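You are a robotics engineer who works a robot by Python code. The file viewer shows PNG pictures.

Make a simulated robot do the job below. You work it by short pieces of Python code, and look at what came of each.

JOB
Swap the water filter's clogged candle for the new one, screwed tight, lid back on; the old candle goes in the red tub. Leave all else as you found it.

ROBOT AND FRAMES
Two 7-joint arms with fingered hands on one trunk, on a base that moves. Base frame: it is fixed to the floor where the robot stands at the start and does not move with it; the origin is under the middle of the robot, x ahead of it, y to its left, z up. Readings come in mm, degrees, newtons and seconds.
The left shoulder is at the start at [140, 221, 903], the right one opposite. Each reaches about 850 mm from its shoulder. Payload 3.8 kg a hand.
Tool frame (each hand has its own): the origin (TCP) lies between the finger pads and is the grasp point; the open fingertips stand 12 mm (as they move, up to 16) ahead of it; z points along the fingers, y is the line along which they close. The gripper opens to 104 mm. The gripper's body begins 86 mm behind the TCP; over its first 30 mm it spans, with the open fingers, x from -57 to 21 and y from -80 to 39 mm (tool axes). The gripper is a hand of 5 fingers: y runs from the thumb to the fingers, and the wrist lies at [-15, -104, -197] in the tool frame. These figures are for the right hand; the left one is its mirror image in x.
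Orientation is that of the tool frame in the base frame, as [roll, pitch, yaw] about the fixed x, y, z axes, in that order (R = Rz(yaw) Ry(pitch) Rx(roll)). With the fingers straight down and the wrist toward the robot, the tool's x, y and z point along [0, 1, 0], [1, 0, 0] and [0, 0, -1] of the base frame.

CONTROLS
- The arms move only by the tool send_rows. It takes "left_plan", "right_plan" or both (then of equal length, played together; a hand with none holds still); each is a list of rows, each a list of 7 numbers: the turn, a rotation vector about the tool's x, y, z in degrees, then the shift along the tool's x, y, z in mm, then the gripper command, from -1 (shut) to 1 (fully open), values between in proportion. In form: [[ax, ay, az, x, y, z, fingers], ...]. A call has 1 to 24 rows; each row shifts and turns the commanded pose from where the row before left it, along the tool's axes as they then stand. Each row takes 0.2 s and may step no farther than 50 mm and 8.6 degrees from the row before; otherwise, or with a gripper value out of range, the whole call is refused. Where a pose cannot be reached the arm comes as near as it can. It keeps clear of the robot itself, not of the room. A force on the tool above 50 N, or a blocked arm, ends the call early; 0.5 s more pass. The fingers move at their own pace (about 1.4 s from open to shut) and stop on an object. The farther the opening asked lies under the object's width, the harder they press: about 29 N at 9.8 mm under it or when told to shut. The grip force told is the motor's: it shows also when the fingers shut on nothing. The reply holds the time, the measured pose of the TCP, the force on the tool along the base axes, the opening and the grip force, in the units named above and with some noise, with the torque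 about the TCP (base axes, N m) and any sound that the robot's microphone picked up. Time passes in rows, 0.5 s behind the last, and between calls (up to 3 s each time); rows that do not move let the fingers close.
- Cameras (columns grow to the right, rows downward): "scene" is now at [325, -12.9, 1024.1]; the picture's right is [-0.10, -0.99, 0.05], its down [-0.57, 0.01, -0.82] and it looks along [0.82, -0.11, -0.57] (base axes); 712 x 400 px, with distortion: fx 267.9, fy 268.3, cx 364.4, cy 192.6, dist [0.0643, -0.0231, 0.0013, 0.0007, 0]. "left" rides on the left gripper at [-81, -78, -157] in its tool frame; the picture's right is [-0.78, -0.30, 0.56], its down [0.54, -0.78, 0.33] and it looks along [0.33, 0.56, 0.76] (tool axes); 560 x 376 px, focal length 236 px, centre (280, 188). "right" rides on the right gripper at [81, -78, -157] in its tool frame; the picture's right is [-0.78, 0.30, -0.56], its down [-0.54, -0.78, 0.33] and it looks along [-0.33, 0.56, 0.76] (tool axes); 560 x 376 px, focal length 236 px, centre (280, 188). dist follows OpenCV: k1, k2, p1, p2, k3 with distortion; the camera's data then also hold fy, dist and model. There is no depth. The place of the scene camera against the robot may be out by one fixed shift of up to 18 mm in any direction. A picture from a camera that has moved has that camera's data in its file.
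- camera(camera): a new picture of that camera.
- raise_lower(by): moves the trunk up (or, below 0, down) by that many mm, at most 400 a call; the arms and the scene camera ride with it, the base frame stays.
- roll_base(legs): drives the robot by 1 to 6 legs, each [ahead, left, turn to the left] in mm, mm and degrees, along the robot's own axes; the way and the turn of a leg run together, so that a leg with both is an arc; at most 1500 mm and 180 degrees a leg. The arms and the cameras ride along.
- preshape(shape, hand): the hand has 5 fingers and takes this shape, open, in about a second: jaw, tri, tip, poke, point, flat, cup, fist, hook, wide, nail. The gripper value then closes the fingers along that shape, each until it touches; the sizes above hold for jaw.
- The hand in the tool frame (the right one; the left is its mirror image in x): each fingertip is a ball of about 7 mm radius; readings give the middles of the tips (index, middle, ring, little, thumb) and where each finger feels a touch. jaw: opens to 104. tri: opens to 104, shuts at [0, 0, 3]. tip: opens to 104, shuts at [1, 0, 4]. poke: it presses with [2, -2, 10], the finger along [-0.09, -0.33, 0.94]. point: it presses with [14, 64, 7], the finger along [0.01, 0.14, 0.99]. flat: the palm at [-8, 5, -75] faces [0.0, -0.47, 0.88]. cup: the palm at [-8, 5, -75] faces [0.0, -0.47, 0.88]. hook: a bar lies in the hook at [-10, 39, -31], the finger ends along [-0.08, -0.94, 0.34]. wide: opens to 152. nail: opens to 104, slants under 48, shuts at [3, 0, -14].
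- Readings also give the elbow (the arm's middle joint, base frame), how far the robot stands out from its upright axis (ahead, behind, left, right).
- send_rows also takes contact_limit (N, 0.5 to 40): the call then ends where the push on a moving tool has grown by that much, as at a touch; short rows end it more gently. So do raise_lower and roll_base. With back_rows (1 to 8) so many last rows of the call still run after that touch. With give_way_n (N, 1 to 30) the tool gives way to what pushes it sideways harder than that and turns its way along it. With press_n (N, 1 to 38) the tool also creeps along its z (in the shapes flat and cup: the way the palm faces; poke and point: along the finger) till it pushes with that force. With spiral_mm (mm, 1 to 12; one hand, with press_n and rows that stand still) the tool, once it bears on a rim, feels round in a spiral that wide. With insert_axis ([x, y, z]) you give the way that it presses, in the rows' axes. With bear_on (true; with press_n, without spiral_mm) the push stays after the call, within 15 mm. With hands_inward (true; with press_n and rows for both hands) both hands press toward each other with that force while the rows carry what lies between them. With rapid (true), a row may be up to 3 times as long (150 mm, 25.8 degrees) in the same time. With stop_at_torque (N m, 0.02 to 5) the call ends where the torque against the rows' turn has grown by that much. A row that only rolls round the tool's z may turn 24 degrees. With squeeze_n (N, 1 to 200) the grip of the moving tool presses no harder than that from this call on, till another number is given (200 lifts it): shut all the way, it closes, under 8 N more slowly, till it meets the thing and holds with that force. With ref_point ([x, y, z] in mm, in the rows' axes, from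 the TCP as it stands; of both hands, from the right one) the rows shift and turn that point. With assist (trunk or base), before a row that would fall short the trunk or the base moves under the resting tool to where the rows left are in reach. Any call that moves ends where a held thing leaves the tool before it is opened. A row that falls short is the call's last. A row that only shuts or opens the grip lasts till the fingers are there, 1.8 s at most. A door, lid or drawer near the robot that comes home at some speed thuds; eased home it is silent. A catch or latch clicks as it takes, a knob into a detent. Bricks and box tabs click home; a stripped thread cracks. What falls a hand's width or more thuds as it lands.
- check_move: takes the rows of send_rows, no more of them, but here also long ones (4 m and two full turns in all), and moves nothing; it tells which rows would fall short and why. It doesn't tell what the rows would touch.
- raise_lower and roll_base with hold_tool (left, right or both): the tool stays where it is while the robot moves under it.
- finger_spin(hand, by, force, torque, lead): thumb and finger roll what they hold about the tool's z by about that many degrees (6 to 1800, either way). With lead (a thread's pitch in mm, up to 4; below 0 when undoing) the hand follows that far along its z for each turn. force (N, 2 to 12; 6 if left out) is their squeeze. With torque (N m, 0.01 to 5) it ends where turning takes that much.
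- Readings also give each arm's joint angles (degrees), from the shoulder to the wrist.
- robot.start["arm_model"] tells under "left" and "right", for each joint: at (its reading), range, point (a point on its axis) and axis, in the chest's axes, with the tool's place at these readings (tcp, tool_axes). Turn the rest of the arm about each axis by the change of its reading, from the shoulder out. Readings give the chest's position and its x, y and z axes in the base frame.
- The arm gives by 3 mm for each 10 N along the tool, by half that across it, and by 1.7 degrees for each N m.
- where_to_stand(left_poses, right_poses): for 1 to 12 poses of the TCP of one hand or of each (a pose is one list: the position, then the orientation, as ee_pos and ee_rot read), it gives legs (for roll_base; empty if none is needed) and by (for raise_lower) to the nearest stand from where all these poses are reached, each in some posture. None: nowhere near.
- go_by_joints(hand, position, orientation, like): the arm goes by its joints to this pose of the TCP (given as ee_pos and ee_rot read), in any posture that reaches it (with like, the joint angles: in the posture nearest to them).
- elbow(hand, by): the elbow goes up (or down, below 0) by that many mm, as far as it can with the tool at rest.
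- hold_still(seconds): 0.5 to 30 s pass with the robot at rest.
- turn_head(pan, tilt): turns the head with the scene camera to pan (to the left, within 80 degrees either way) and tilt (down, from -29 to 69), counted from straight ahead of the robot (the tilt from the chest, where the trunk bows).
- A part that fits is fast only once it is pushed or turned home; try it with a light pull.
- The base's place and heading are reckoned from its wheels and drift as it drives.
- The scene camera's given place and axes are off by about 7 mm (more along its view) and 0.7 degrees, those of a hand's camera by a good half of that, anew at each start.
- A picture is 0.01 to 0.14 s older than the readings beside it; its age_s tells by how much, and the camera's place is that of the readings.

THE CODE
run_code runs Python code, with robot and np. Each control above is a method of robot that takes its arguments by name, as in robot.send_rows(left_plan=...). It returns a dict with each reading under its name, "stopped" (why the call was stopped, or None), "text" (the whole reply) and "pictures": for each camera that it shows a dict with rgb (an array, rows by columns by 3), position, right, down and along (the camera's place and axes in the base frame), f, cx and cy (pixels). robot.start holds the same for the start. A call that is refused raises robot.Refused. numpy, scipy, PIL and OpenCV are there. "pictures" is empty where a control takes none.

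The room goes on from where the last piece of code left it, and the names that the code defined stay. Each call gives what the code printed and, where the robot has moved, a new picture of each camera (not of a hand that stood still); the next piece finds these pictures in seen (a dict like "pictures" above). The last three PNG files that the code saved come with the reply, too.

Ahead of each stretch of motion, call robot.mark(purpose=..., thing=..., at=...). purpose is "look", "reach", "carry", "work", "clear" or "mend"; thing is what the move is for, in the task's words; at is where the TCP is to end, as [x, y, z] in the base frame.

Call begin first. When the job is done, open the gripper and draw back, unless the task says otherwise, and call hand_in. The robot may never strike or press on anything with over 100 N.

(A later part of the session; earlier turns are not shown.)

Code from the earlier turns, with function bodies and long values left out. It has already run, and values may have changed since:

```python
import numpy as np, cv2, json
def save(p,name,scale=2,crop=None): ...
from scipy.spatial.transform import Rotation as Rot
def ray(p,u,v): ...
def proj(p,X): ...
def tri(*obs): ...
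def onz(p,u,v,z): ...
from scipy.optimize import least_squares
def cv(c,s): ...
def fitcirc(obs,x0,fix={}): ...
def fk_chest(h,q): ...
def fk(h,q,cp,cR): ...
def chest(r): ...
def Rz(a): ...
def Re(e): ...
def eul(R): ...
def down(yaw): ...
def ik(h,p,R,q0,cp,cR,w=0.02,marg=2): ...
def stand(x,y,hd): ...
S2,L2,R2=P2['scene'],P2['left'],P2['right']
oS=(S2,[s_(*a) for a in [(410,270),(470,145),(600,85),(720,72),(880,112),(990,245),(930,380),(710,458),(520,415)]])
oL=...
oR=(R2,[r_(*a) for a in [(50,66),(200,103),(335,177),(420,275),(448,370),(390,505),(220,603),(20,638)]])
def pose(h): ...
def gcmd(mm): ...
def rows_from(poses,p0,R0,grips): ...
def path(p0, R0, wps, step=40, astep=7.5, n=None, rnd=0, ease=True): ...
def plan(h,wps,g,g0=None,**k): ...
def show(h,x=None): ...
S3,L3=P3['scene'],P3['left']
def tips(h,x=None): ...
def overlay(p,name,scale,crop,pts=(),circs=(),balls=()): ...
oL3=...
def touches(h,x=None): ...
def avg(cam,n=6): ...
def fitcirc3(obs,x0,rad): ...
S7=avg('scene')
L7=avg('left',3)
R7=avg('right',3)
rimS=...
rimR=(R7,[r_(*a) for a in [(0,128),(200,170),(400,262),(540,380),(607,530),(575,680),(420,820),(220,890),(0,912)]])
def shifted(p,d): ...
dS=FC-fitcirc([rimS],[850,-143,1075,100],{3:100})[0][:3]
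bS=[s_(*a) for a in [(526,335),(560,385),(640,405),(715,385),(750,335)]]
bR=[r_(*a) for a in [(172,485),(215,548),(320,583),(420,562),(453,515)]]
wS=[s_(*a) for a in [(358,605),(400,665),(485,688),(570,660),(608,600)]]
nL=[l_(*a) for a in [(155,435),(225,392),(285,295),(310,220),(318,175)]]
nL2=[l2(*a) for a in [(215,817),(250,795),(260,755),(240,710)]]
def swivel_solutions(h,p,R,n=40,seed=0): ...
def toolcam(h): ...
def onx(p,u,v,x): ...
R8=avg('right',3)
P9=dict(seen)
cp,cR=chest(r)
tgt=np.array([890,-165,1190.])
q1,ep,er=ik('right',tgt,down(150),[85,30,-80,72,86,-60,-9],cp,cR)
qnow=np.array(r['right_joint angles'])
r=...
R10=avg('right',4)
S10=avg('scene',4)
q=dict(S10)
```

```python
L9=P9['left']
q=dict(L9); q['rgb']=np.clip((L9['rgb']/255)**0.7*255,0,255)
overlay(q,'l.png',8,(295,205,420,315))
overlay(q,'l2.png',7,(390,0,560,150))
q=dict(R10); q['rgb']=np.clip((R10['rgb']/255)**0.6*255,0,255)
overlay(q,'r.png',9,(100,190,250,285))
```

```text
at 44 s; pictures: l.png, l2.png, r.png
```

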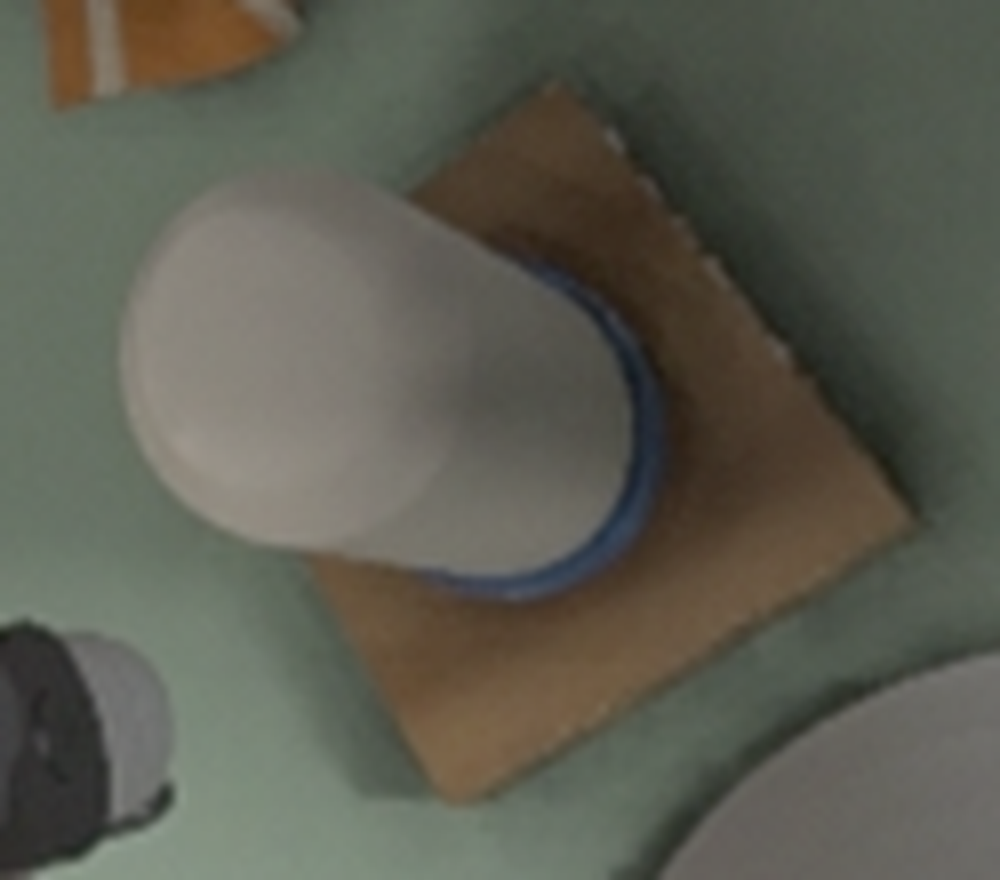

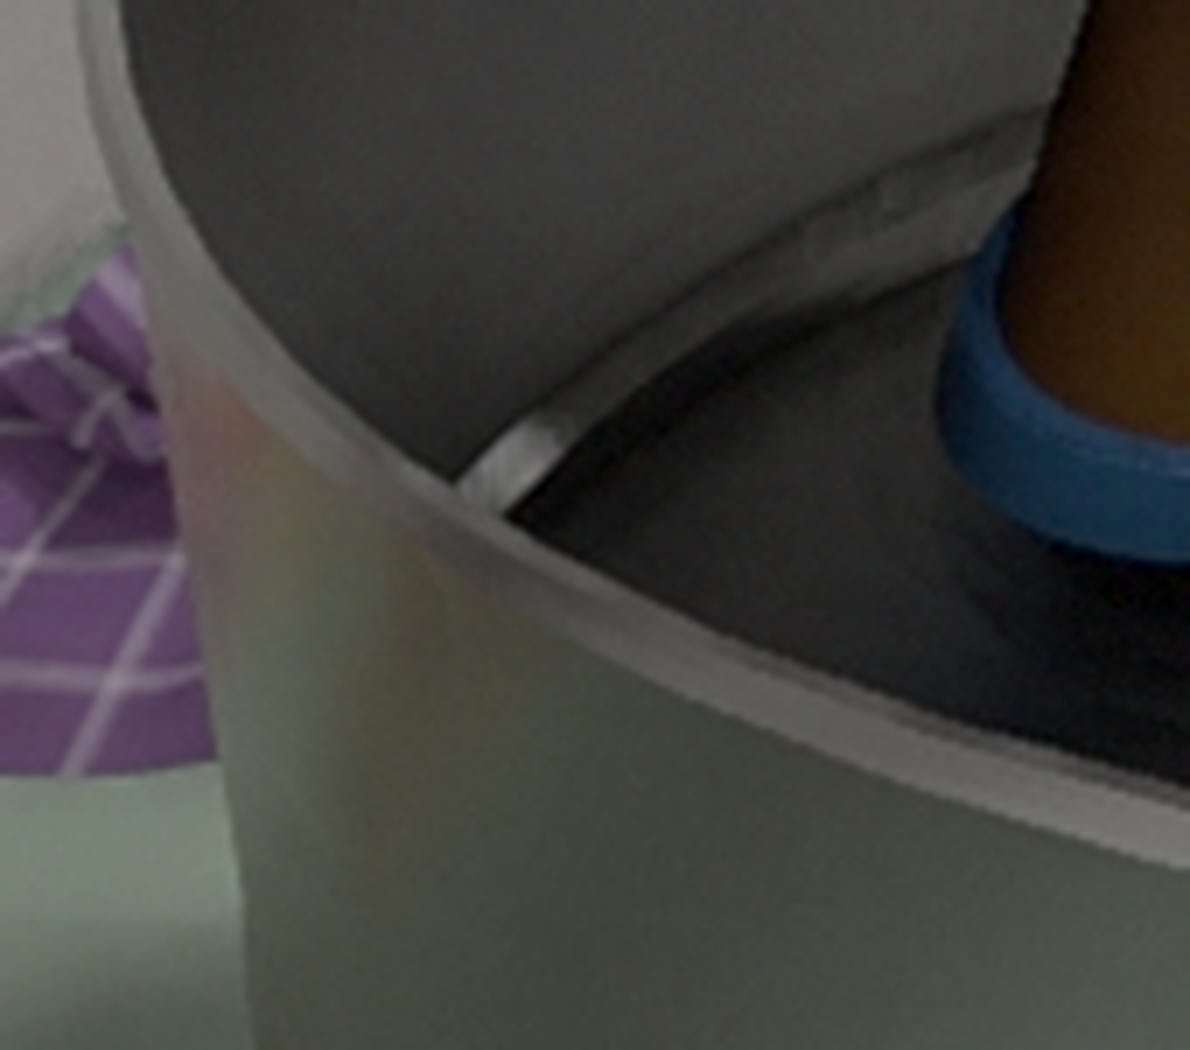

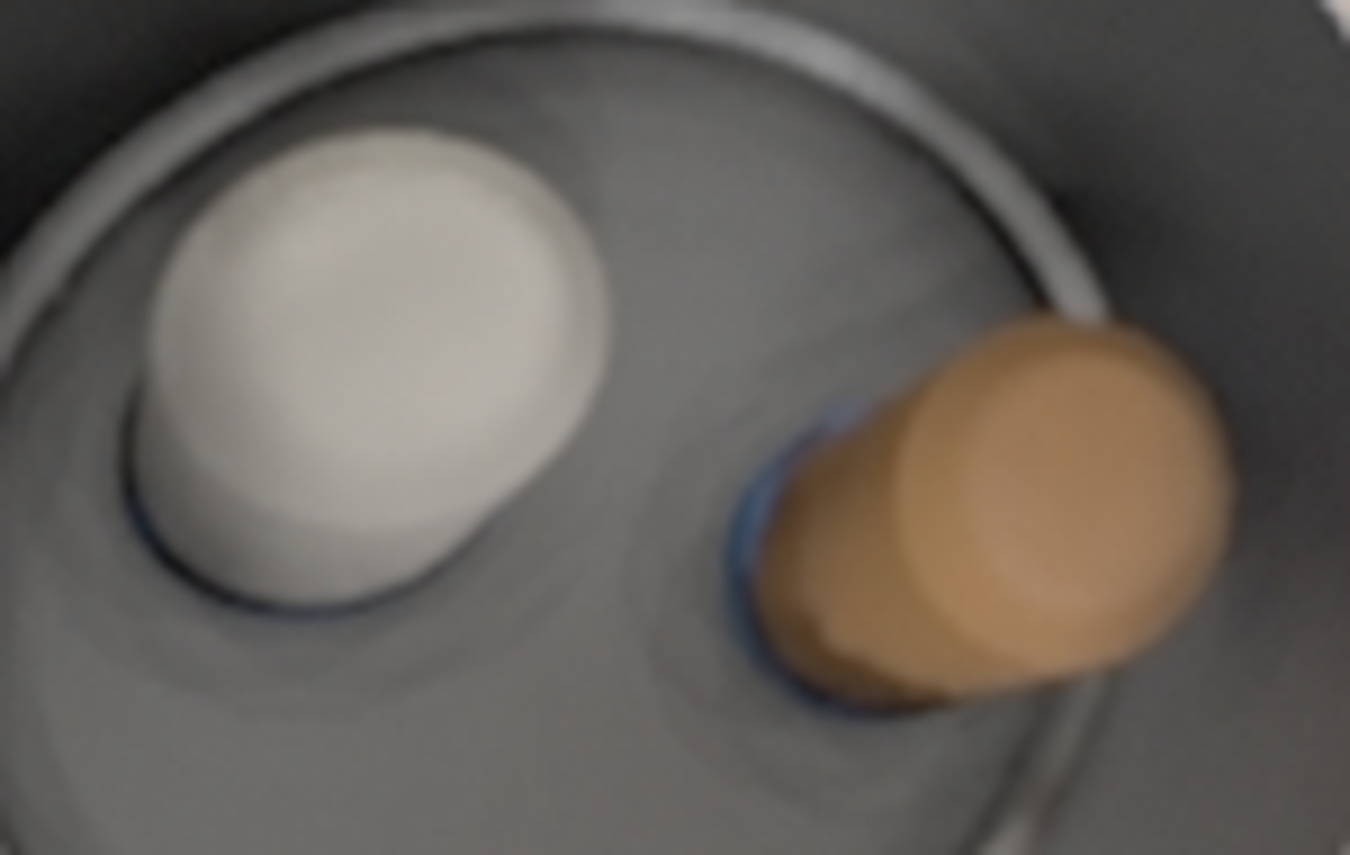

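```python
def corr(p,c):
    M=np.array([p['right'],p['down'],p['along']]).T
    q=dict(p); q['position']=np.array(p['position'])+M@c[:3]
    M2=M@Rot.from_rotvec(np.radians(c[3:6])).as_matrix()
    q['right'],q['down'],q['along']=M2.T; return q
def cres(p,pts,c,rad):
    out=[]
    for u,v in pts:
        o,d=ray(p,u,v); t=(c[2]-o[2])/d[2]; X=o+d*t
        e=X[:2]-c[:2]; n=e/np.linalg.norm(e)
        Y=np.array([*(c[:2]+n*rad),c[2]]); T=np.array([-n[1],n[0],0])
        a,b=proj(p,np.array([Y,Y+T*0.5])); t2=(b-a)/np.linalg.norm(b-a)
        out.append((u-a[0])*t2[1]-(v-a[1])*t2[0])
    return out
def pts(crop,s,L): f=cv(crop,s); return [f(*a) for a in L]
CIRC=[ # cam, pic, feature, points
 ('scene',S2,'lid',oS[1]),('left',L2,'lid',oL[1]),('right',R2,'lid',oR[1]),('left',L3,'lid',oL3[1]),
 ('scene',S7,'rim',rimS[1]),('right',R7,'rim',rimR[1]),
 ('right',R10,'rim',pts((65,140),6,[(68,640),(120,410),(300,198),(480,105),(650,80),(900,132),(1070,255),(1170,430),(1197,600),(1150,810),(1030,985),(820,1113),(580,1153),(380,1110),(190,975),(95,820)])),
 ('left',L9,'rim',pts((390,0),7,[(103,20),(150,190),(260,360),(450,510),(720,660),(1000,770),(1180,822)])),
 ('scene',S7,'old',bS),('right',R7,'old',bR),
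 ('right',R10,'old',pts((100,190),9,[(893,490),(930,380),(1060,316),(1170,358),(1235,490),(1180,620),(1050,672),(935,618)])),
 ('scene',S7,'white',wS),
 ('right',R10,'white',pts((100,190),9,[(150,350),(215,205),(390,127),(545,180),(610,320),(545,460),(370,527),(210,470)])),
 ('left',L7,'new',nL),('left',L2,'new',nL2),
 ('left',L9,'new',pts((295,205),8,[(119,360),(170,230),(300,168),(200,510),(300,548),(400,510),(455,440)])),
 ('scene',S2,'new',pts((240,130),6,[(124,550),(145,578),(185,587),(230,565),(250,530)])),
]
def tp(pos,rot,t): return np.array(pos)+Re(rot)@np.array(t)
h3=([843.3,-145.3,1175.2],[-180,-0.1,97.2])
PTS=[('scene',S10,tips('right')[0],pts((320,30),9,[(208,662)])[0]),('scene',S10,tips('right')[4],pts((320,30),9,[(672,818)])[0]),
 ('scene',S3,tp(*h3,[26.4,36.4,0.2]),pts((300,70),8,[(327,385)])[0]),('scene',S3,tp(*h3,[42.4,37.4,-12.2]),pts((300,70),8,[(257,335)])[0]),
 ('left',L3,tp(*h3,[-6.6,31.9,3.8]),pts((200,150),5,[(400,252)])[0]),('left',L3,tp(*h3,[11.2,37.5,4]),pts((200,150),5,[(318,278)])[0]),('left',L3,tp(*h3,[26.4,36.4,.2]),pts((200,150),5,[(243,320)])[0]),('left',L3,tp(*h3,[.3,-33.3,3.1]),pts((200,150),5,[(505,638)])[0]),
 ('right',R8,tp([817.3,-496.7,1411.1],[-179.9,0,96.6],[0.4,57.8,2.1]),pts((220,120),5,[(373,284)])[0]),('right',R8,tp([817.3,-496.7,1411.1],[-179.9,0,96.6],[0.3,-59.3,1.5]),pts((220,120),5,[(155,942)])[0])]
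names=['fx','fy','zr','Rr','zl','Rl','ox','oy','zs','rc','wx','wy','nx','ny','nz']
g0=np.array([850,-143,1072,99,1074,102,894,-155,1042,25,806,-129,831,77,905.])
def unpack(x):
    return dict(zip(names,x[:15])),{'scene':x[15:21],'left':x[21:27],'right':x[27:33]}
def feat(g,f):
    return {'lid':([g['fx'],g['fy'],g['zl']],g['Rl']),'rim':([g['fx'],g['fy'],g['zr']],g['Rr']),'old':([g['ox'],g['oy'],g['zs']],g['rc']),'white':([g['wx'],g['wy'],g['zs']],g['rc']),'new':([g['nx'],g['ny'],g['nz']],g['rc'])}[f]
def resid(x,verbose=False):
    g,C=unpack(x); out=[]
    for cam,p,f,P_ in CIRC:
        c,rad=feat(g,f); e=cres(corr(p,C[cam]),P_,np.array(c),rad); out+=list(np.array(e)/0.7)
        if verbose: print(cam,f,np.round(e,1))
    for cam,p,X,uv in PTS:
        e=proj(corr(p,C[cam]),X)[0]-uv; out+=list(e/1.2)
        if verbose: print(cam,'tip',e)
    out+=list(C['scene']/[10,10,12,.7,.7,.7])+list(C['left']/[3,3,4,.4,.4,.4])+list(C['right']/[3,3,4,.4,.4,.4])
    out+=[(g['fx']-851)/2,(g['fy']+142.5)/1.5]
    return np.array(out)
sol=least_squares(resid,np.r_[g0,np.zeros(18)],loss='soft_l1')
G,CC=unpack(sol.x); print({k:round(v,1) for k,v in G.items()}); print({k:v.round(2).tolist() for k,v in CC.items()}); resid(sol.x,True);
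```

```text
{'fx': np.float64(848.6), 'fy': np.float64(-141.9), 'zr': np.float64(1068.4), 'Rr': np.float64(99.9), 'zl': np.float64(1070.3), 'Rl': np.float64(103.3), 'ox': np.float64(892.1), 'oy': np.float64(-155.4), 'zs': np.float64(1042.2), 'rc': np.float64(25.6), 'wx': np.float64(804.4), 'wy': np.float64(-128.1), 'nx': np.float64(836.1), 'ny': np.float64(78.7), 'nz': np.float64(902.8)}
{'scene': [-7.12, 7.55, 2.09, -0.1, -0.08, 0.2], 'left': [-2.13, -1.46, 5.78, 0.1, 0.11, 0.41], 'right': [2.21, -1.0, -6.88, -0.72, -0.19, 0.29]}
scene lid [ 1.4  0.   0.2 -0.   0.  -0.4 -0.3  0.1  1.3]
left lid [ 0.7  0.7  0.3  0.   0.4  0.7 -0.8  0.6  0.7  0.1  0.4  0.5]
right lid [ 0.2 -0.5 -0.3  0.3 -0.1 -0.4 -0.3 -0.8]
left lid [ 1.3 -0.  -0.8 -0.1 -0.2 -0.4  0.5 -0.4 -1.1  0.2  0.3  0.  -1.5 -0.7]
scene rim [-0.1 -0.2 -0.2  0.   0.1  0.2  0.4 -0.1  0.2  0.1 -0.4 -0.1]
right rim [-0.8 -0.2  0.6  0.6  0.4 -0.1 -0.3 -0.1 -0.1]
right rim [ 0.5 -0.   0.  -0.4 -0.1 -0.2 -0.4  0.2  0.2  0.1 -0.4  0.5  0.4  0.1 -0.  -0.3]
left rim [ 0.2 -0.2 -0.7  0.6  0.2 -0.3  0. ]
scene old [-0.1 -0.1 -0.1 -0.1 -0.3]
right old [-0.6  0.3  0.2 -0.3 -0.5]
right old [ 0.  -0.4 -0.2  0.  -0.5 -0.  -0.  -0.3]
scene white [-0.1  0.2 -0.1 -0.3 -0.5]
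right white [-0.1  0.3 -0.4 -0.1  0.2 -0.   0.1  0.1]
left new [ 0.9 -1.1 -0.3  0.7  0.1]
left new [-0.2  0.3  0.5  0.3]
left new [ 0.   0.7  0.3  0.7 -0.   0.2  0. ]
scene new [-0.3  0.4 -0.2  0.1  0.1]
scene tip [0.9 0.1]
scene tip [ 1.  -0.5]
scene tip [0.7 0.2]
scene tip [0.6 0.5]
left tip [ 0.9 -0.8]
left tip [ 0.1 -0.5]
left tip [ 0.2 -0.3]
left tip [-0.2  0.5]
right tip [ 0.  -1.9]
right tip [ 0.5 -8.8]
at 44 s; pictures: none, as the robot has not moved
```

```python
def C_(p,cam): return corr(p,CC[cam])
p0,R0=pose('right')
def totool(p,p0,R0):
    q=dict(p); q['position']=R0.T@(p['position']-p0)
    for k in ('right','down','along'): q[k]=R0.T@p[k]
    return q
TS=totool(C_(S10,'scene'),p0,R0)
print('DIP low',onx(TS,*pts((320,30),9,[(432,602)])[0],-9),'PIP low',onx(TS,*pts((320,30),9,[(320,572)])[0],-10))
OX,OY=G['ox'],G['oy']
CMD={'right':(np.array([890,-165,1190.]),down(150)),'left':(np.array([832,79,999.]),down(97))}
def planc(h,wps,g,g0=None,**k):
    p0,R0=CMD[h]; ps=path(p0,R0,wps,**k)
    gs=[g]*len(ps) if g0 is None else np.linspace(g0,g,len(ps)+1)[1:]
    return rows_from(ps,p0,R0,gs)
def advance(h,rows):
    p,R=CMD[h]
    for a in rows:
        p=p+R@np.array(a[3:6]); R=R@Rot.from_rotvec(np.radians(a[:3])).as_matrix()
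    CMD[h]=(p,R)
def send(left=None,right=None,**k):
    global r
    kw={}
    if left is not None and right is not None:
        n=max(len(left),len(right))
        left=left+[[0]*6+[left[-1][6]]]*(n-len(left)); right=right+[[0]*6+[right[-1][6]]]*(n-len(right))
    if left is not None: kw['left_plan']=left
    if right is not None: kw['right_plan']=right
    r=robot.send_rows(**kw,**k)
    for h,rows in (('left',left),('right',right)):
        if rows is None: continue
        if r['stopped'] or 'press_n' in k or 'give_way_n' in k: CMD[h]=pose(h)
        else: advance(h,rows)
        show(h)
    return r
robot.mark(purpose="reach",thing="clogged candle",at=[OX,OY,1037])
send(right=planc('right',[([OX,OY,1120],down(134)),([OX,OY,1085],down(130))],gcmd(68),step=25,rnd=0.5));
```

```text
DIP low [ -9.    7.1 -22. ] PIP low [-10.   36.5 -20.5]
t 45.8 stopped: None
  right ee_pos [893.6, -155.2, 1085.0]
  right ee_rot [-179.9, -0.2, 129.7]
  right contact_force [0.3, 0.3, 0.4]
  right wrist_torque [0.01, -0.03, 0.02]
  right finger_gap 68.4
  right gripper_force 0.0
  right fingertips [[0.3, 40.5, 3.6], [-9.1, -3.9, -46.6], [-25.3, -6.8, -56.2], [-35.8, -8.1, -61.2], [0.7, -42.4, 2.6]]
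  right joint angles [79.2, 28.7, -82.7, 82.3, 65.9, -55.9, 24.1]
  right elbow [632.8, -503.5, 1282.2]
  * right joints allow a turn about the tool's z of [110.0, -70.0]
at 46 s; pictures: scene, right
```

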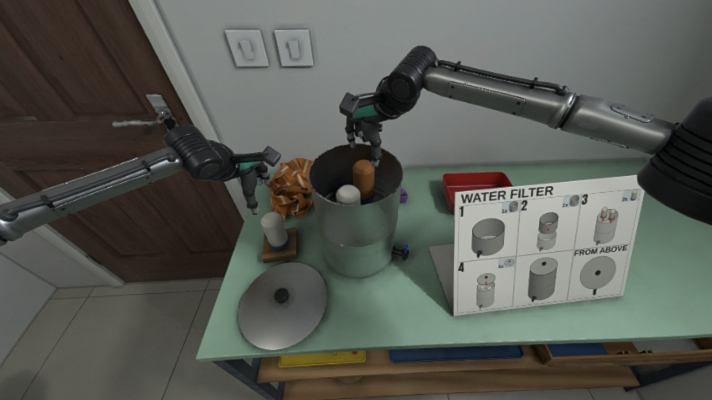

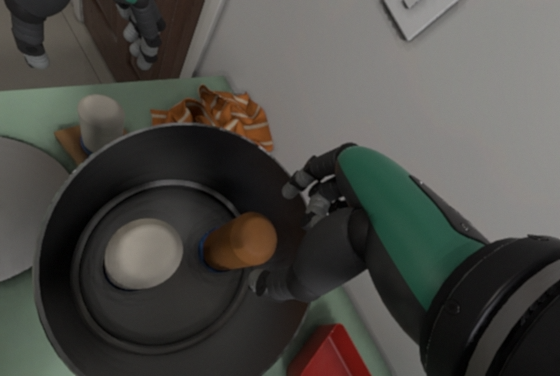

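```python
R11=avg('right',4); S11=avg('scene',3)
def gam(p,g=0.65):
    q=dict(p); q['rgb']=np.clip((np.asarray(p['rgb'],float)/255)**g*255,0,255); return q
def model_circs(): return [(G['fx'],G['fy'],G['zr'],G['Rr']),(G['ox'],G['oy'],G['zs'],G['rc']),(G['wx'],G['wy'],G['zs'],G['rc'])]
overlay(gam(C_(R11,'right')),'r.png',5,(90,130,370,330),circs=model_circs(),balls=tips('right')[[0,4]])
overlay(gam(C_(S11,'scene')),'s.png',9,(305,90,415,215),circs=model_circs(),balls=tips('right')[[0,4]])
```

```text
at 46 s; pictures: r.png, s.png
```

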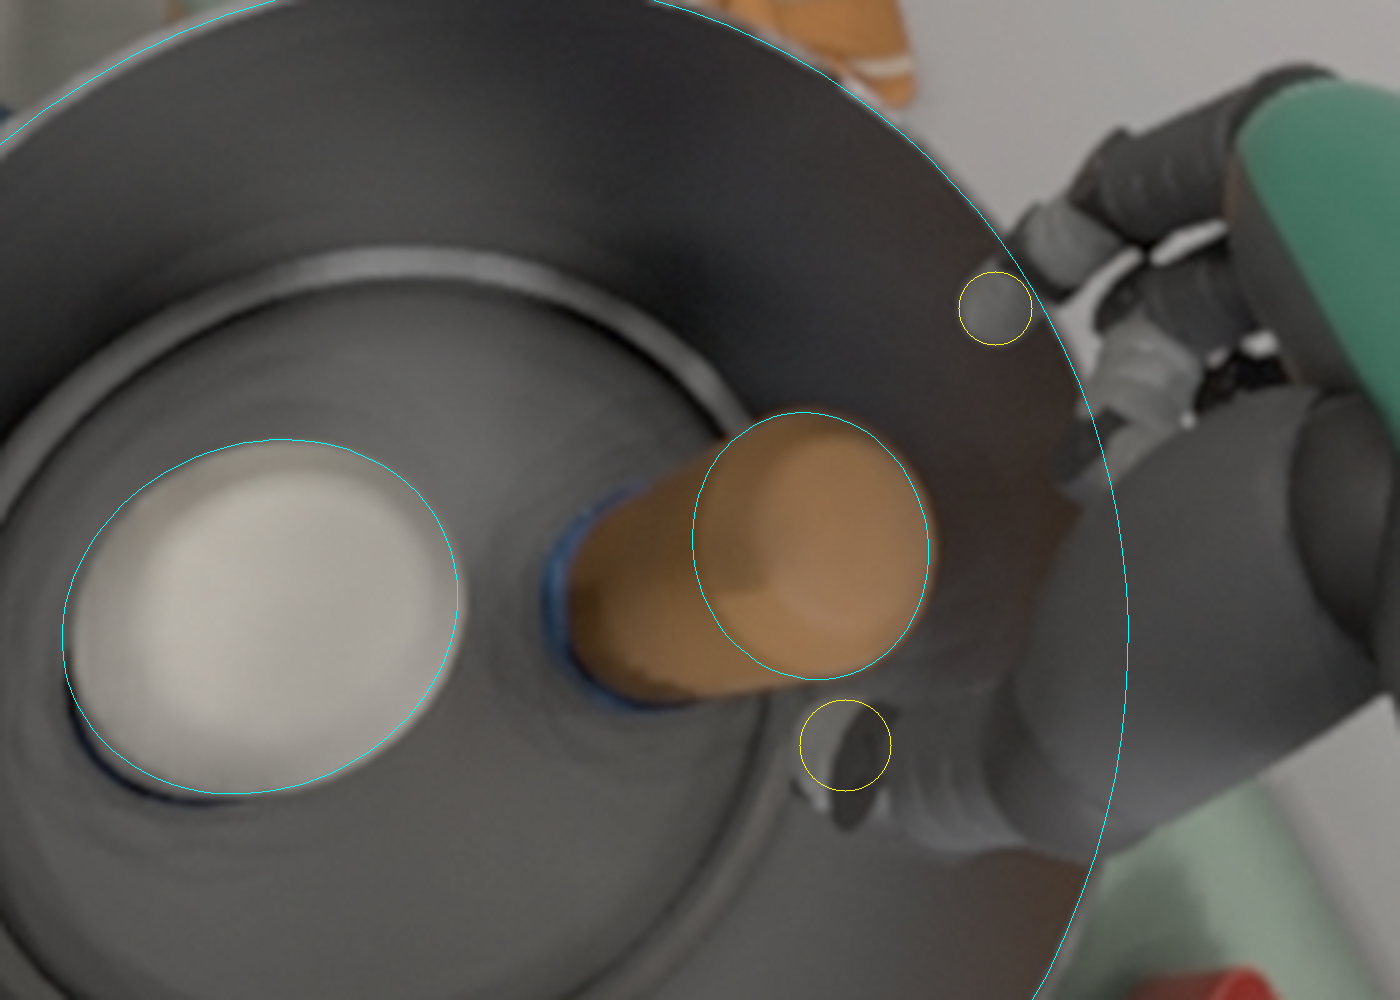

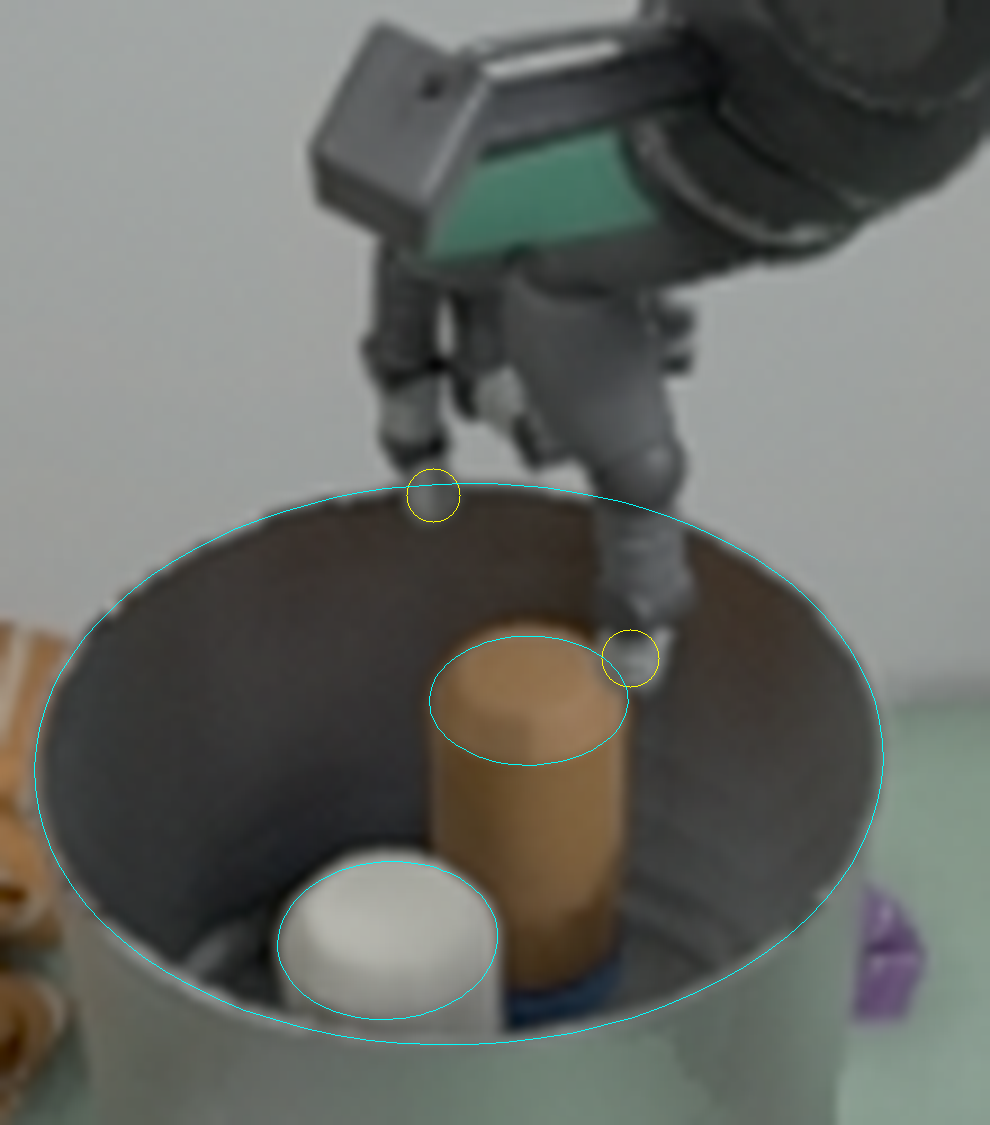

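```python
print(tri((C_(R11,'right'),*pts((90,130),5,[(833,535)])[0]),(C_(S11,'scene'),*pts((305,90),9,[(530,668)])[0])))
robot.mark(purpose="reach",thing="clogged candle",at=[OX,OY,1035])
send(right=planc('right',[([OX-0.5,OY,1035],down(130))],gcmd(68),step=10,ease=False),contact_limit=3);
if not r['stopped']:
    send(right=[[0,0,0,0,0,0,-1]]); print(touches('right'))
```

```text
(array([ 888.5, -155.4, 1055.1]), [0.6, 0.6])
t 48.1 stopped: None
  right ee_pos [892.8, -155.8, 1034.9]
  right ee_rot [-180.0, -0.2, 129.9]
  right contact_force [-0.6, 0.7, -0.7]
  right wrist_torque [0.0, -0.02, -0.01]
  right finger_gap 68.4
  right gripper_force 0.0
  right fingertips [[0.3, 40.5, 3.6], [-9.1, -3.9, -46.6], [-25.3, -6.8, -56.2], [-35.8, -8.1, -61.2], [0.7, -42.4, 2.6]]
  right joint angles [74.5, 28.1, -84.2, 80.5, 62.0, -51.4, 24.6]
  right elbow [629.0, -500.2, 1261.3]
  * right joints allow a turn about the tool's z of [110.0, -70.0]
t 49.8 stopped: None
  right ee_pos [892.8, -155.4, 1034.4]
  right ee_rot [-180.0, -0.3, 129.7]
  right contact_force [-1.0, 0.8, 0.0]
  right wrist_torque [-0.01, -0.05, 0.02]
  right finger_gap 45.1
  right gripper_force 28.6
  right fingertips [[-0.3, 32.2, 4.3], [-8.9, -4.0, -50.3], [-25.6, -7.5, -58.0], [-36.9, -8.2, -62.9], [1.0, -27.1, 3.2]]
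  right joint angles [75.5, 28.1, -85.7, 80.5, 62.7, -50.6, 25.2]
  right elbow [629.6, -500.0, 1266.3]
  * left_mean force [0.0, -0.1, 0.12]
  * right_mean force [0.0, 0.2, -0.04]
  * right_touch [[0.4, 27.7, 3.8], None, None, None, [0.0, -22.2, 2.5]]
  * right joints allow a turn about the tool's z of [110.0, -70.0]
[[ 913.8 -137.4 1030.6]
 [ 875.7 -169.6 1031.9]]
at 50 s; pictures: scene, right
```

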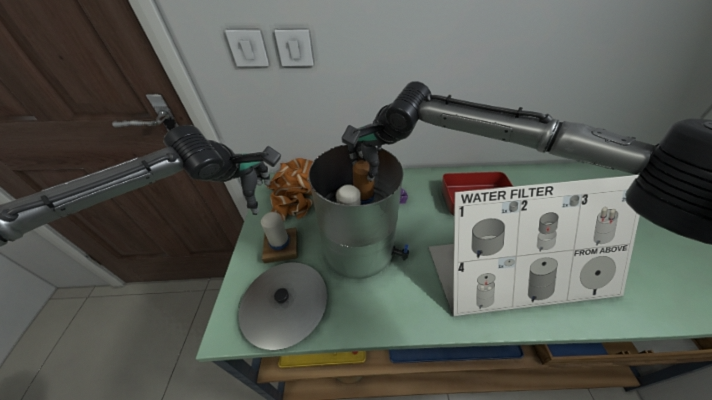

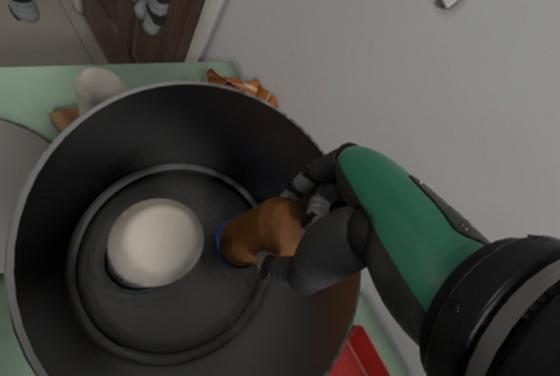

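```python
def turn_rows(h,c_tool,degs,g=-1,lead=0):
    # degs: list of per-row turns, anticlockwise seen from above positive; about vertical through tool point c_tool
    p0,R0=CMD[h]; c=p0+R0@np.array([*c_tool,0.]); ps=[]; a=0
    for d in degs:
        a+=d; ps.append((c+Rz(a)@(p0-c)+[0,0,lead*a/360],Rz(a)@R0))
    return rows_from(ps,p0,R0,[g]*len(ps))
S12=seen['scene']; R12=seen['right']
robot.mark(purpose="work",thing="clogged candle",at=[OX,OY,1035])
send(right=turn_rows('right',(0,2.7),[3,4,4,4],lead=2.5),stop_at_torque=1.0); print(r['text'][-400:])
```

```text
t 51.1 stopped: None
  right ee_pos [892.7, -155.7, 1033.5]
  right ee_rot [-180.0, 0.1, 144.9]
  right contact_force [-0.7, 0.0, -0.3]
  right wrist_torque [-0.12, 0.1, -0.13]
  right finger_gap 38.9
  right gripper_force 28.7
  right fingertips [[-2.0, 31.8, 4.1], [-9.2, -3.2, -58.5], [-25.0, -5.1, -65.2], [-37.0, -5.2, -70.4], [5.4, -25.4, 3.3]]
  right joint angles [74.4, 27.5, -82.8, 75.0, 77.3, -48.9, -1.6]
  right elbow [627.4, -498.5, 1261.6]
  * right_touch [[-2.0, 28.7, 3.9], None, None, None, [4.2, -21.7, 3.2]]
  * right joints allow a turn about the tool's z of [130.0, -50.0]
48.9, -1.6]
right_elbow: [627.4, -498.5, 1261.6]
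right joints allow a turn about the tool's z of: [130.0, -50.0]
trunk travel left (down, up): [-405.0, 51.0]
robot x, y, heading: [318.9, -203.5, 6.8]
stands out: [639.0, 362.0, 512.0, 401.0]
chest position: [289.8, -204.5, 1334.8]
chest axes: [[0.9931, 0.1168, -0.0088], [-0.1168, 0.9932, -0.0001], [0.0087, 0.0011, 1.0]]
head pan, tilt: [-3.0, 44.9]
at 51 s; pictures: scene, right
```

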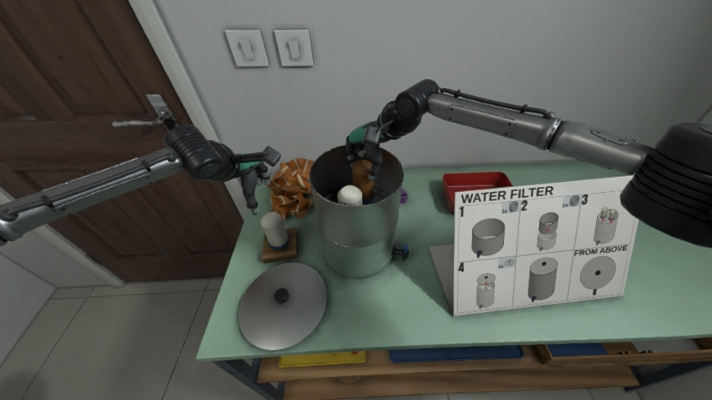

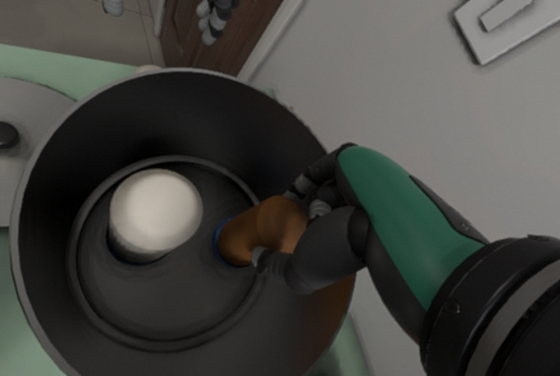

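```python
S13=avg('scene',4); R13=avg('right',4); L13=avg('left',3)
overlay(gam(C_(S13,'scene')),'s.png',7,(300,135,420,290),circs=model_circs()+[(G['fx'],G['fy'],783,100)])
overlay(gam(C_(S11,'scene')),'s2.png',7,(300,135,420,290),circs=model_circs()+[(G['fx'],G['fy'],783,100)])
overlay(gam(C_(R13,'right')),'r.png',4,(0,60,370,376),circs=model_circs(),balls=tips('right')[[0,4]])
```

```text
at 51 s; pictures: s.png, s2.png, r.png
```

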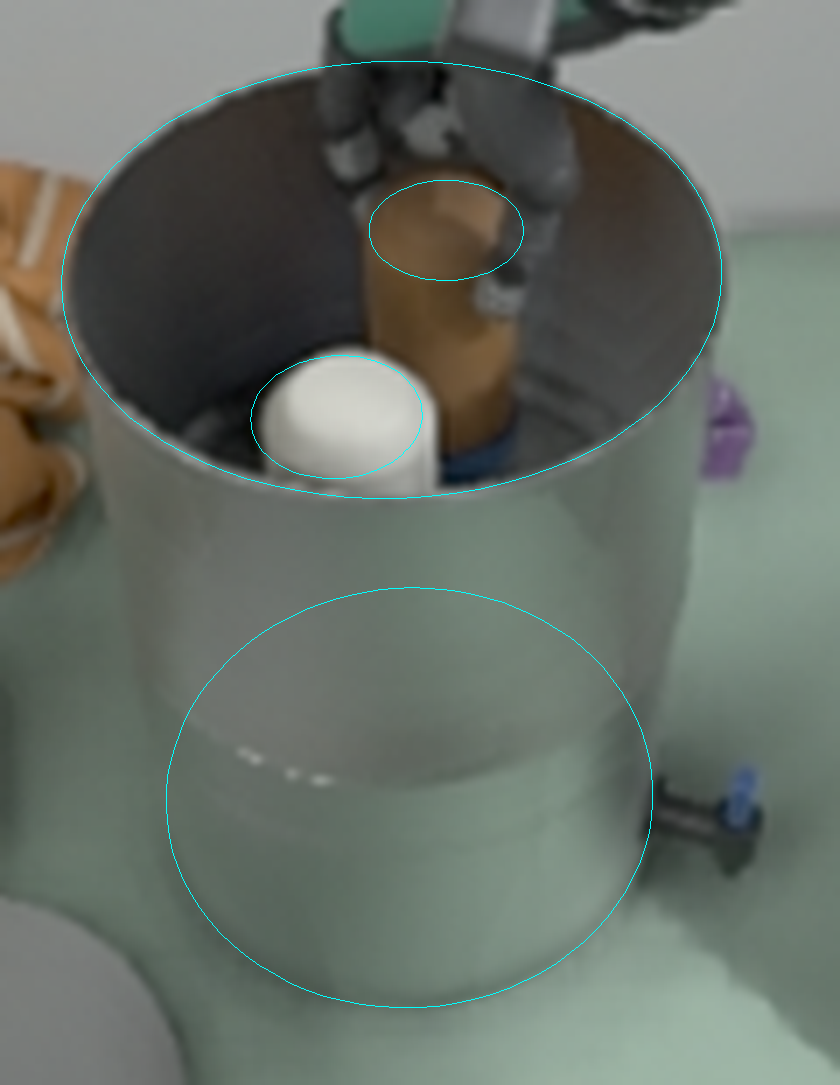

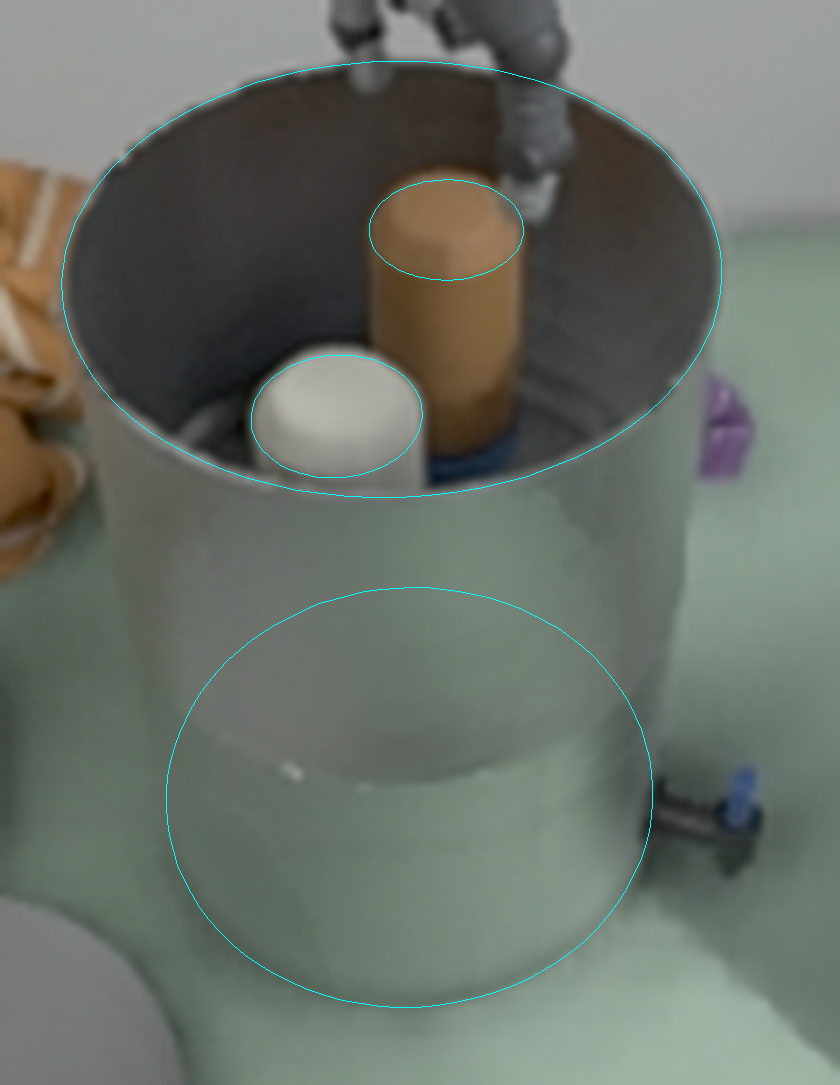

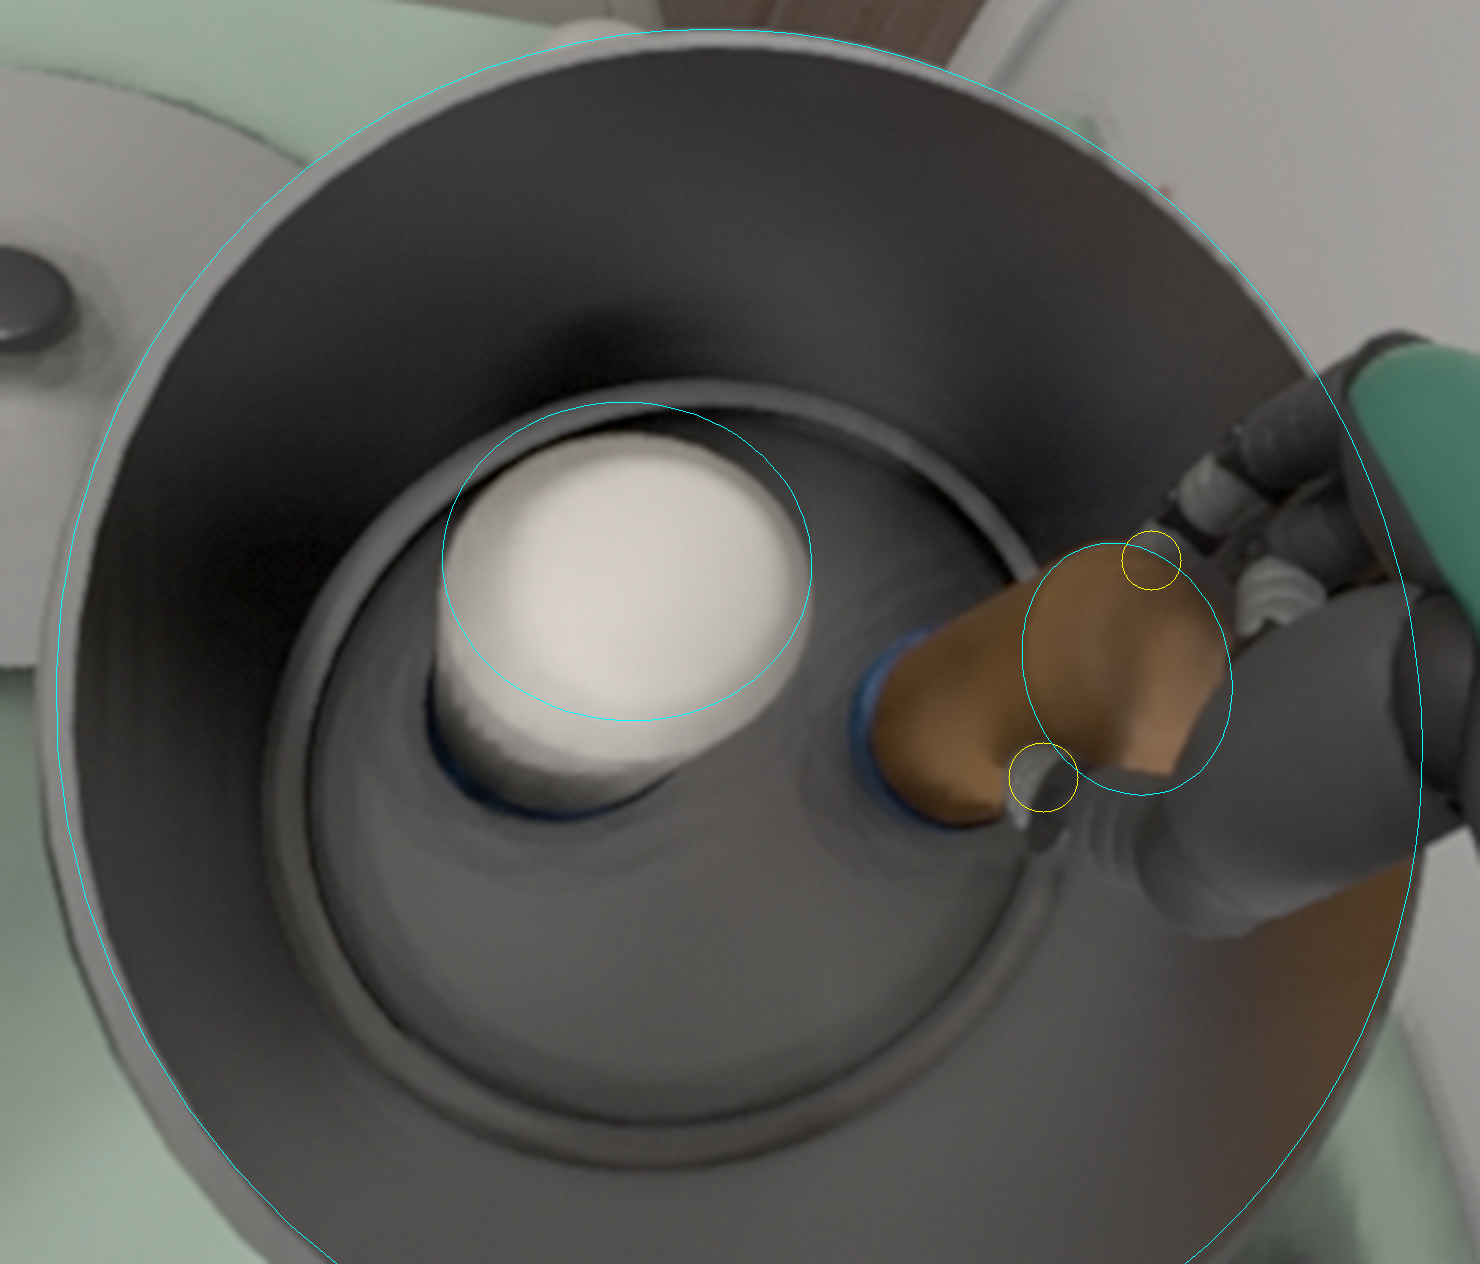

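```python
send(right=turn_rows('right',(0,2.7),[4,4,4,3],lead=2.5)+[[0,0,0,0,0,0,-1]]*2,stop_at_torque=0.6)
S14=avg('scene',4); R14=avg('right',4)
overlay(gam(C_(S14,'scene')),'s.png',7,(300,135,420,290),circs=model_circs()+[(G['fx'],G['fy'],783,100)])
overlay(gam(C_(R14,'right')),'r.png',4,(0,40,370,376),circs=model_circs(),balls=tips('right')[[0,4]])
```

```text
t 52.7 stopped: None
  right ee_pos [891.7, -155.0, 1034.6]
  right ee_rot [179.9, -0.1, 160.3]
  right contact_force [-3.3, -0.2, -0.7]
  right wrist_torque [0.07, -0.01, -0.01]
  right finger_gap 40.1
  right gripper_force 29.1
  right fingertips [[2.7, 31.4, 4.0], [-9.2, -3.2, -58.5], [-24.7, -4.1, -65.0], [-37.0, -5.2, -70.4], [-3.2, -25.6, 3.2]]
  right joint angles [72.6, 24.6, -78.2, 67.2, 90.2, -53.6, -28.2]
  right elbow [628.8, -483.8, 1254.4]
  * left_mean force [-0.35, 0.18, -0.21]
  * right_mean force [-3.29, 0.3, 0.03]
  * right_touch [[1.6, 29.6, 4.5], None, None, None, [-3.4, -21.1, 3.4]]
  * right joints allow a turn about the tool's z of [140.0, -40.0]
at 53 s; pictures: scene, right, s.png, r.png
```

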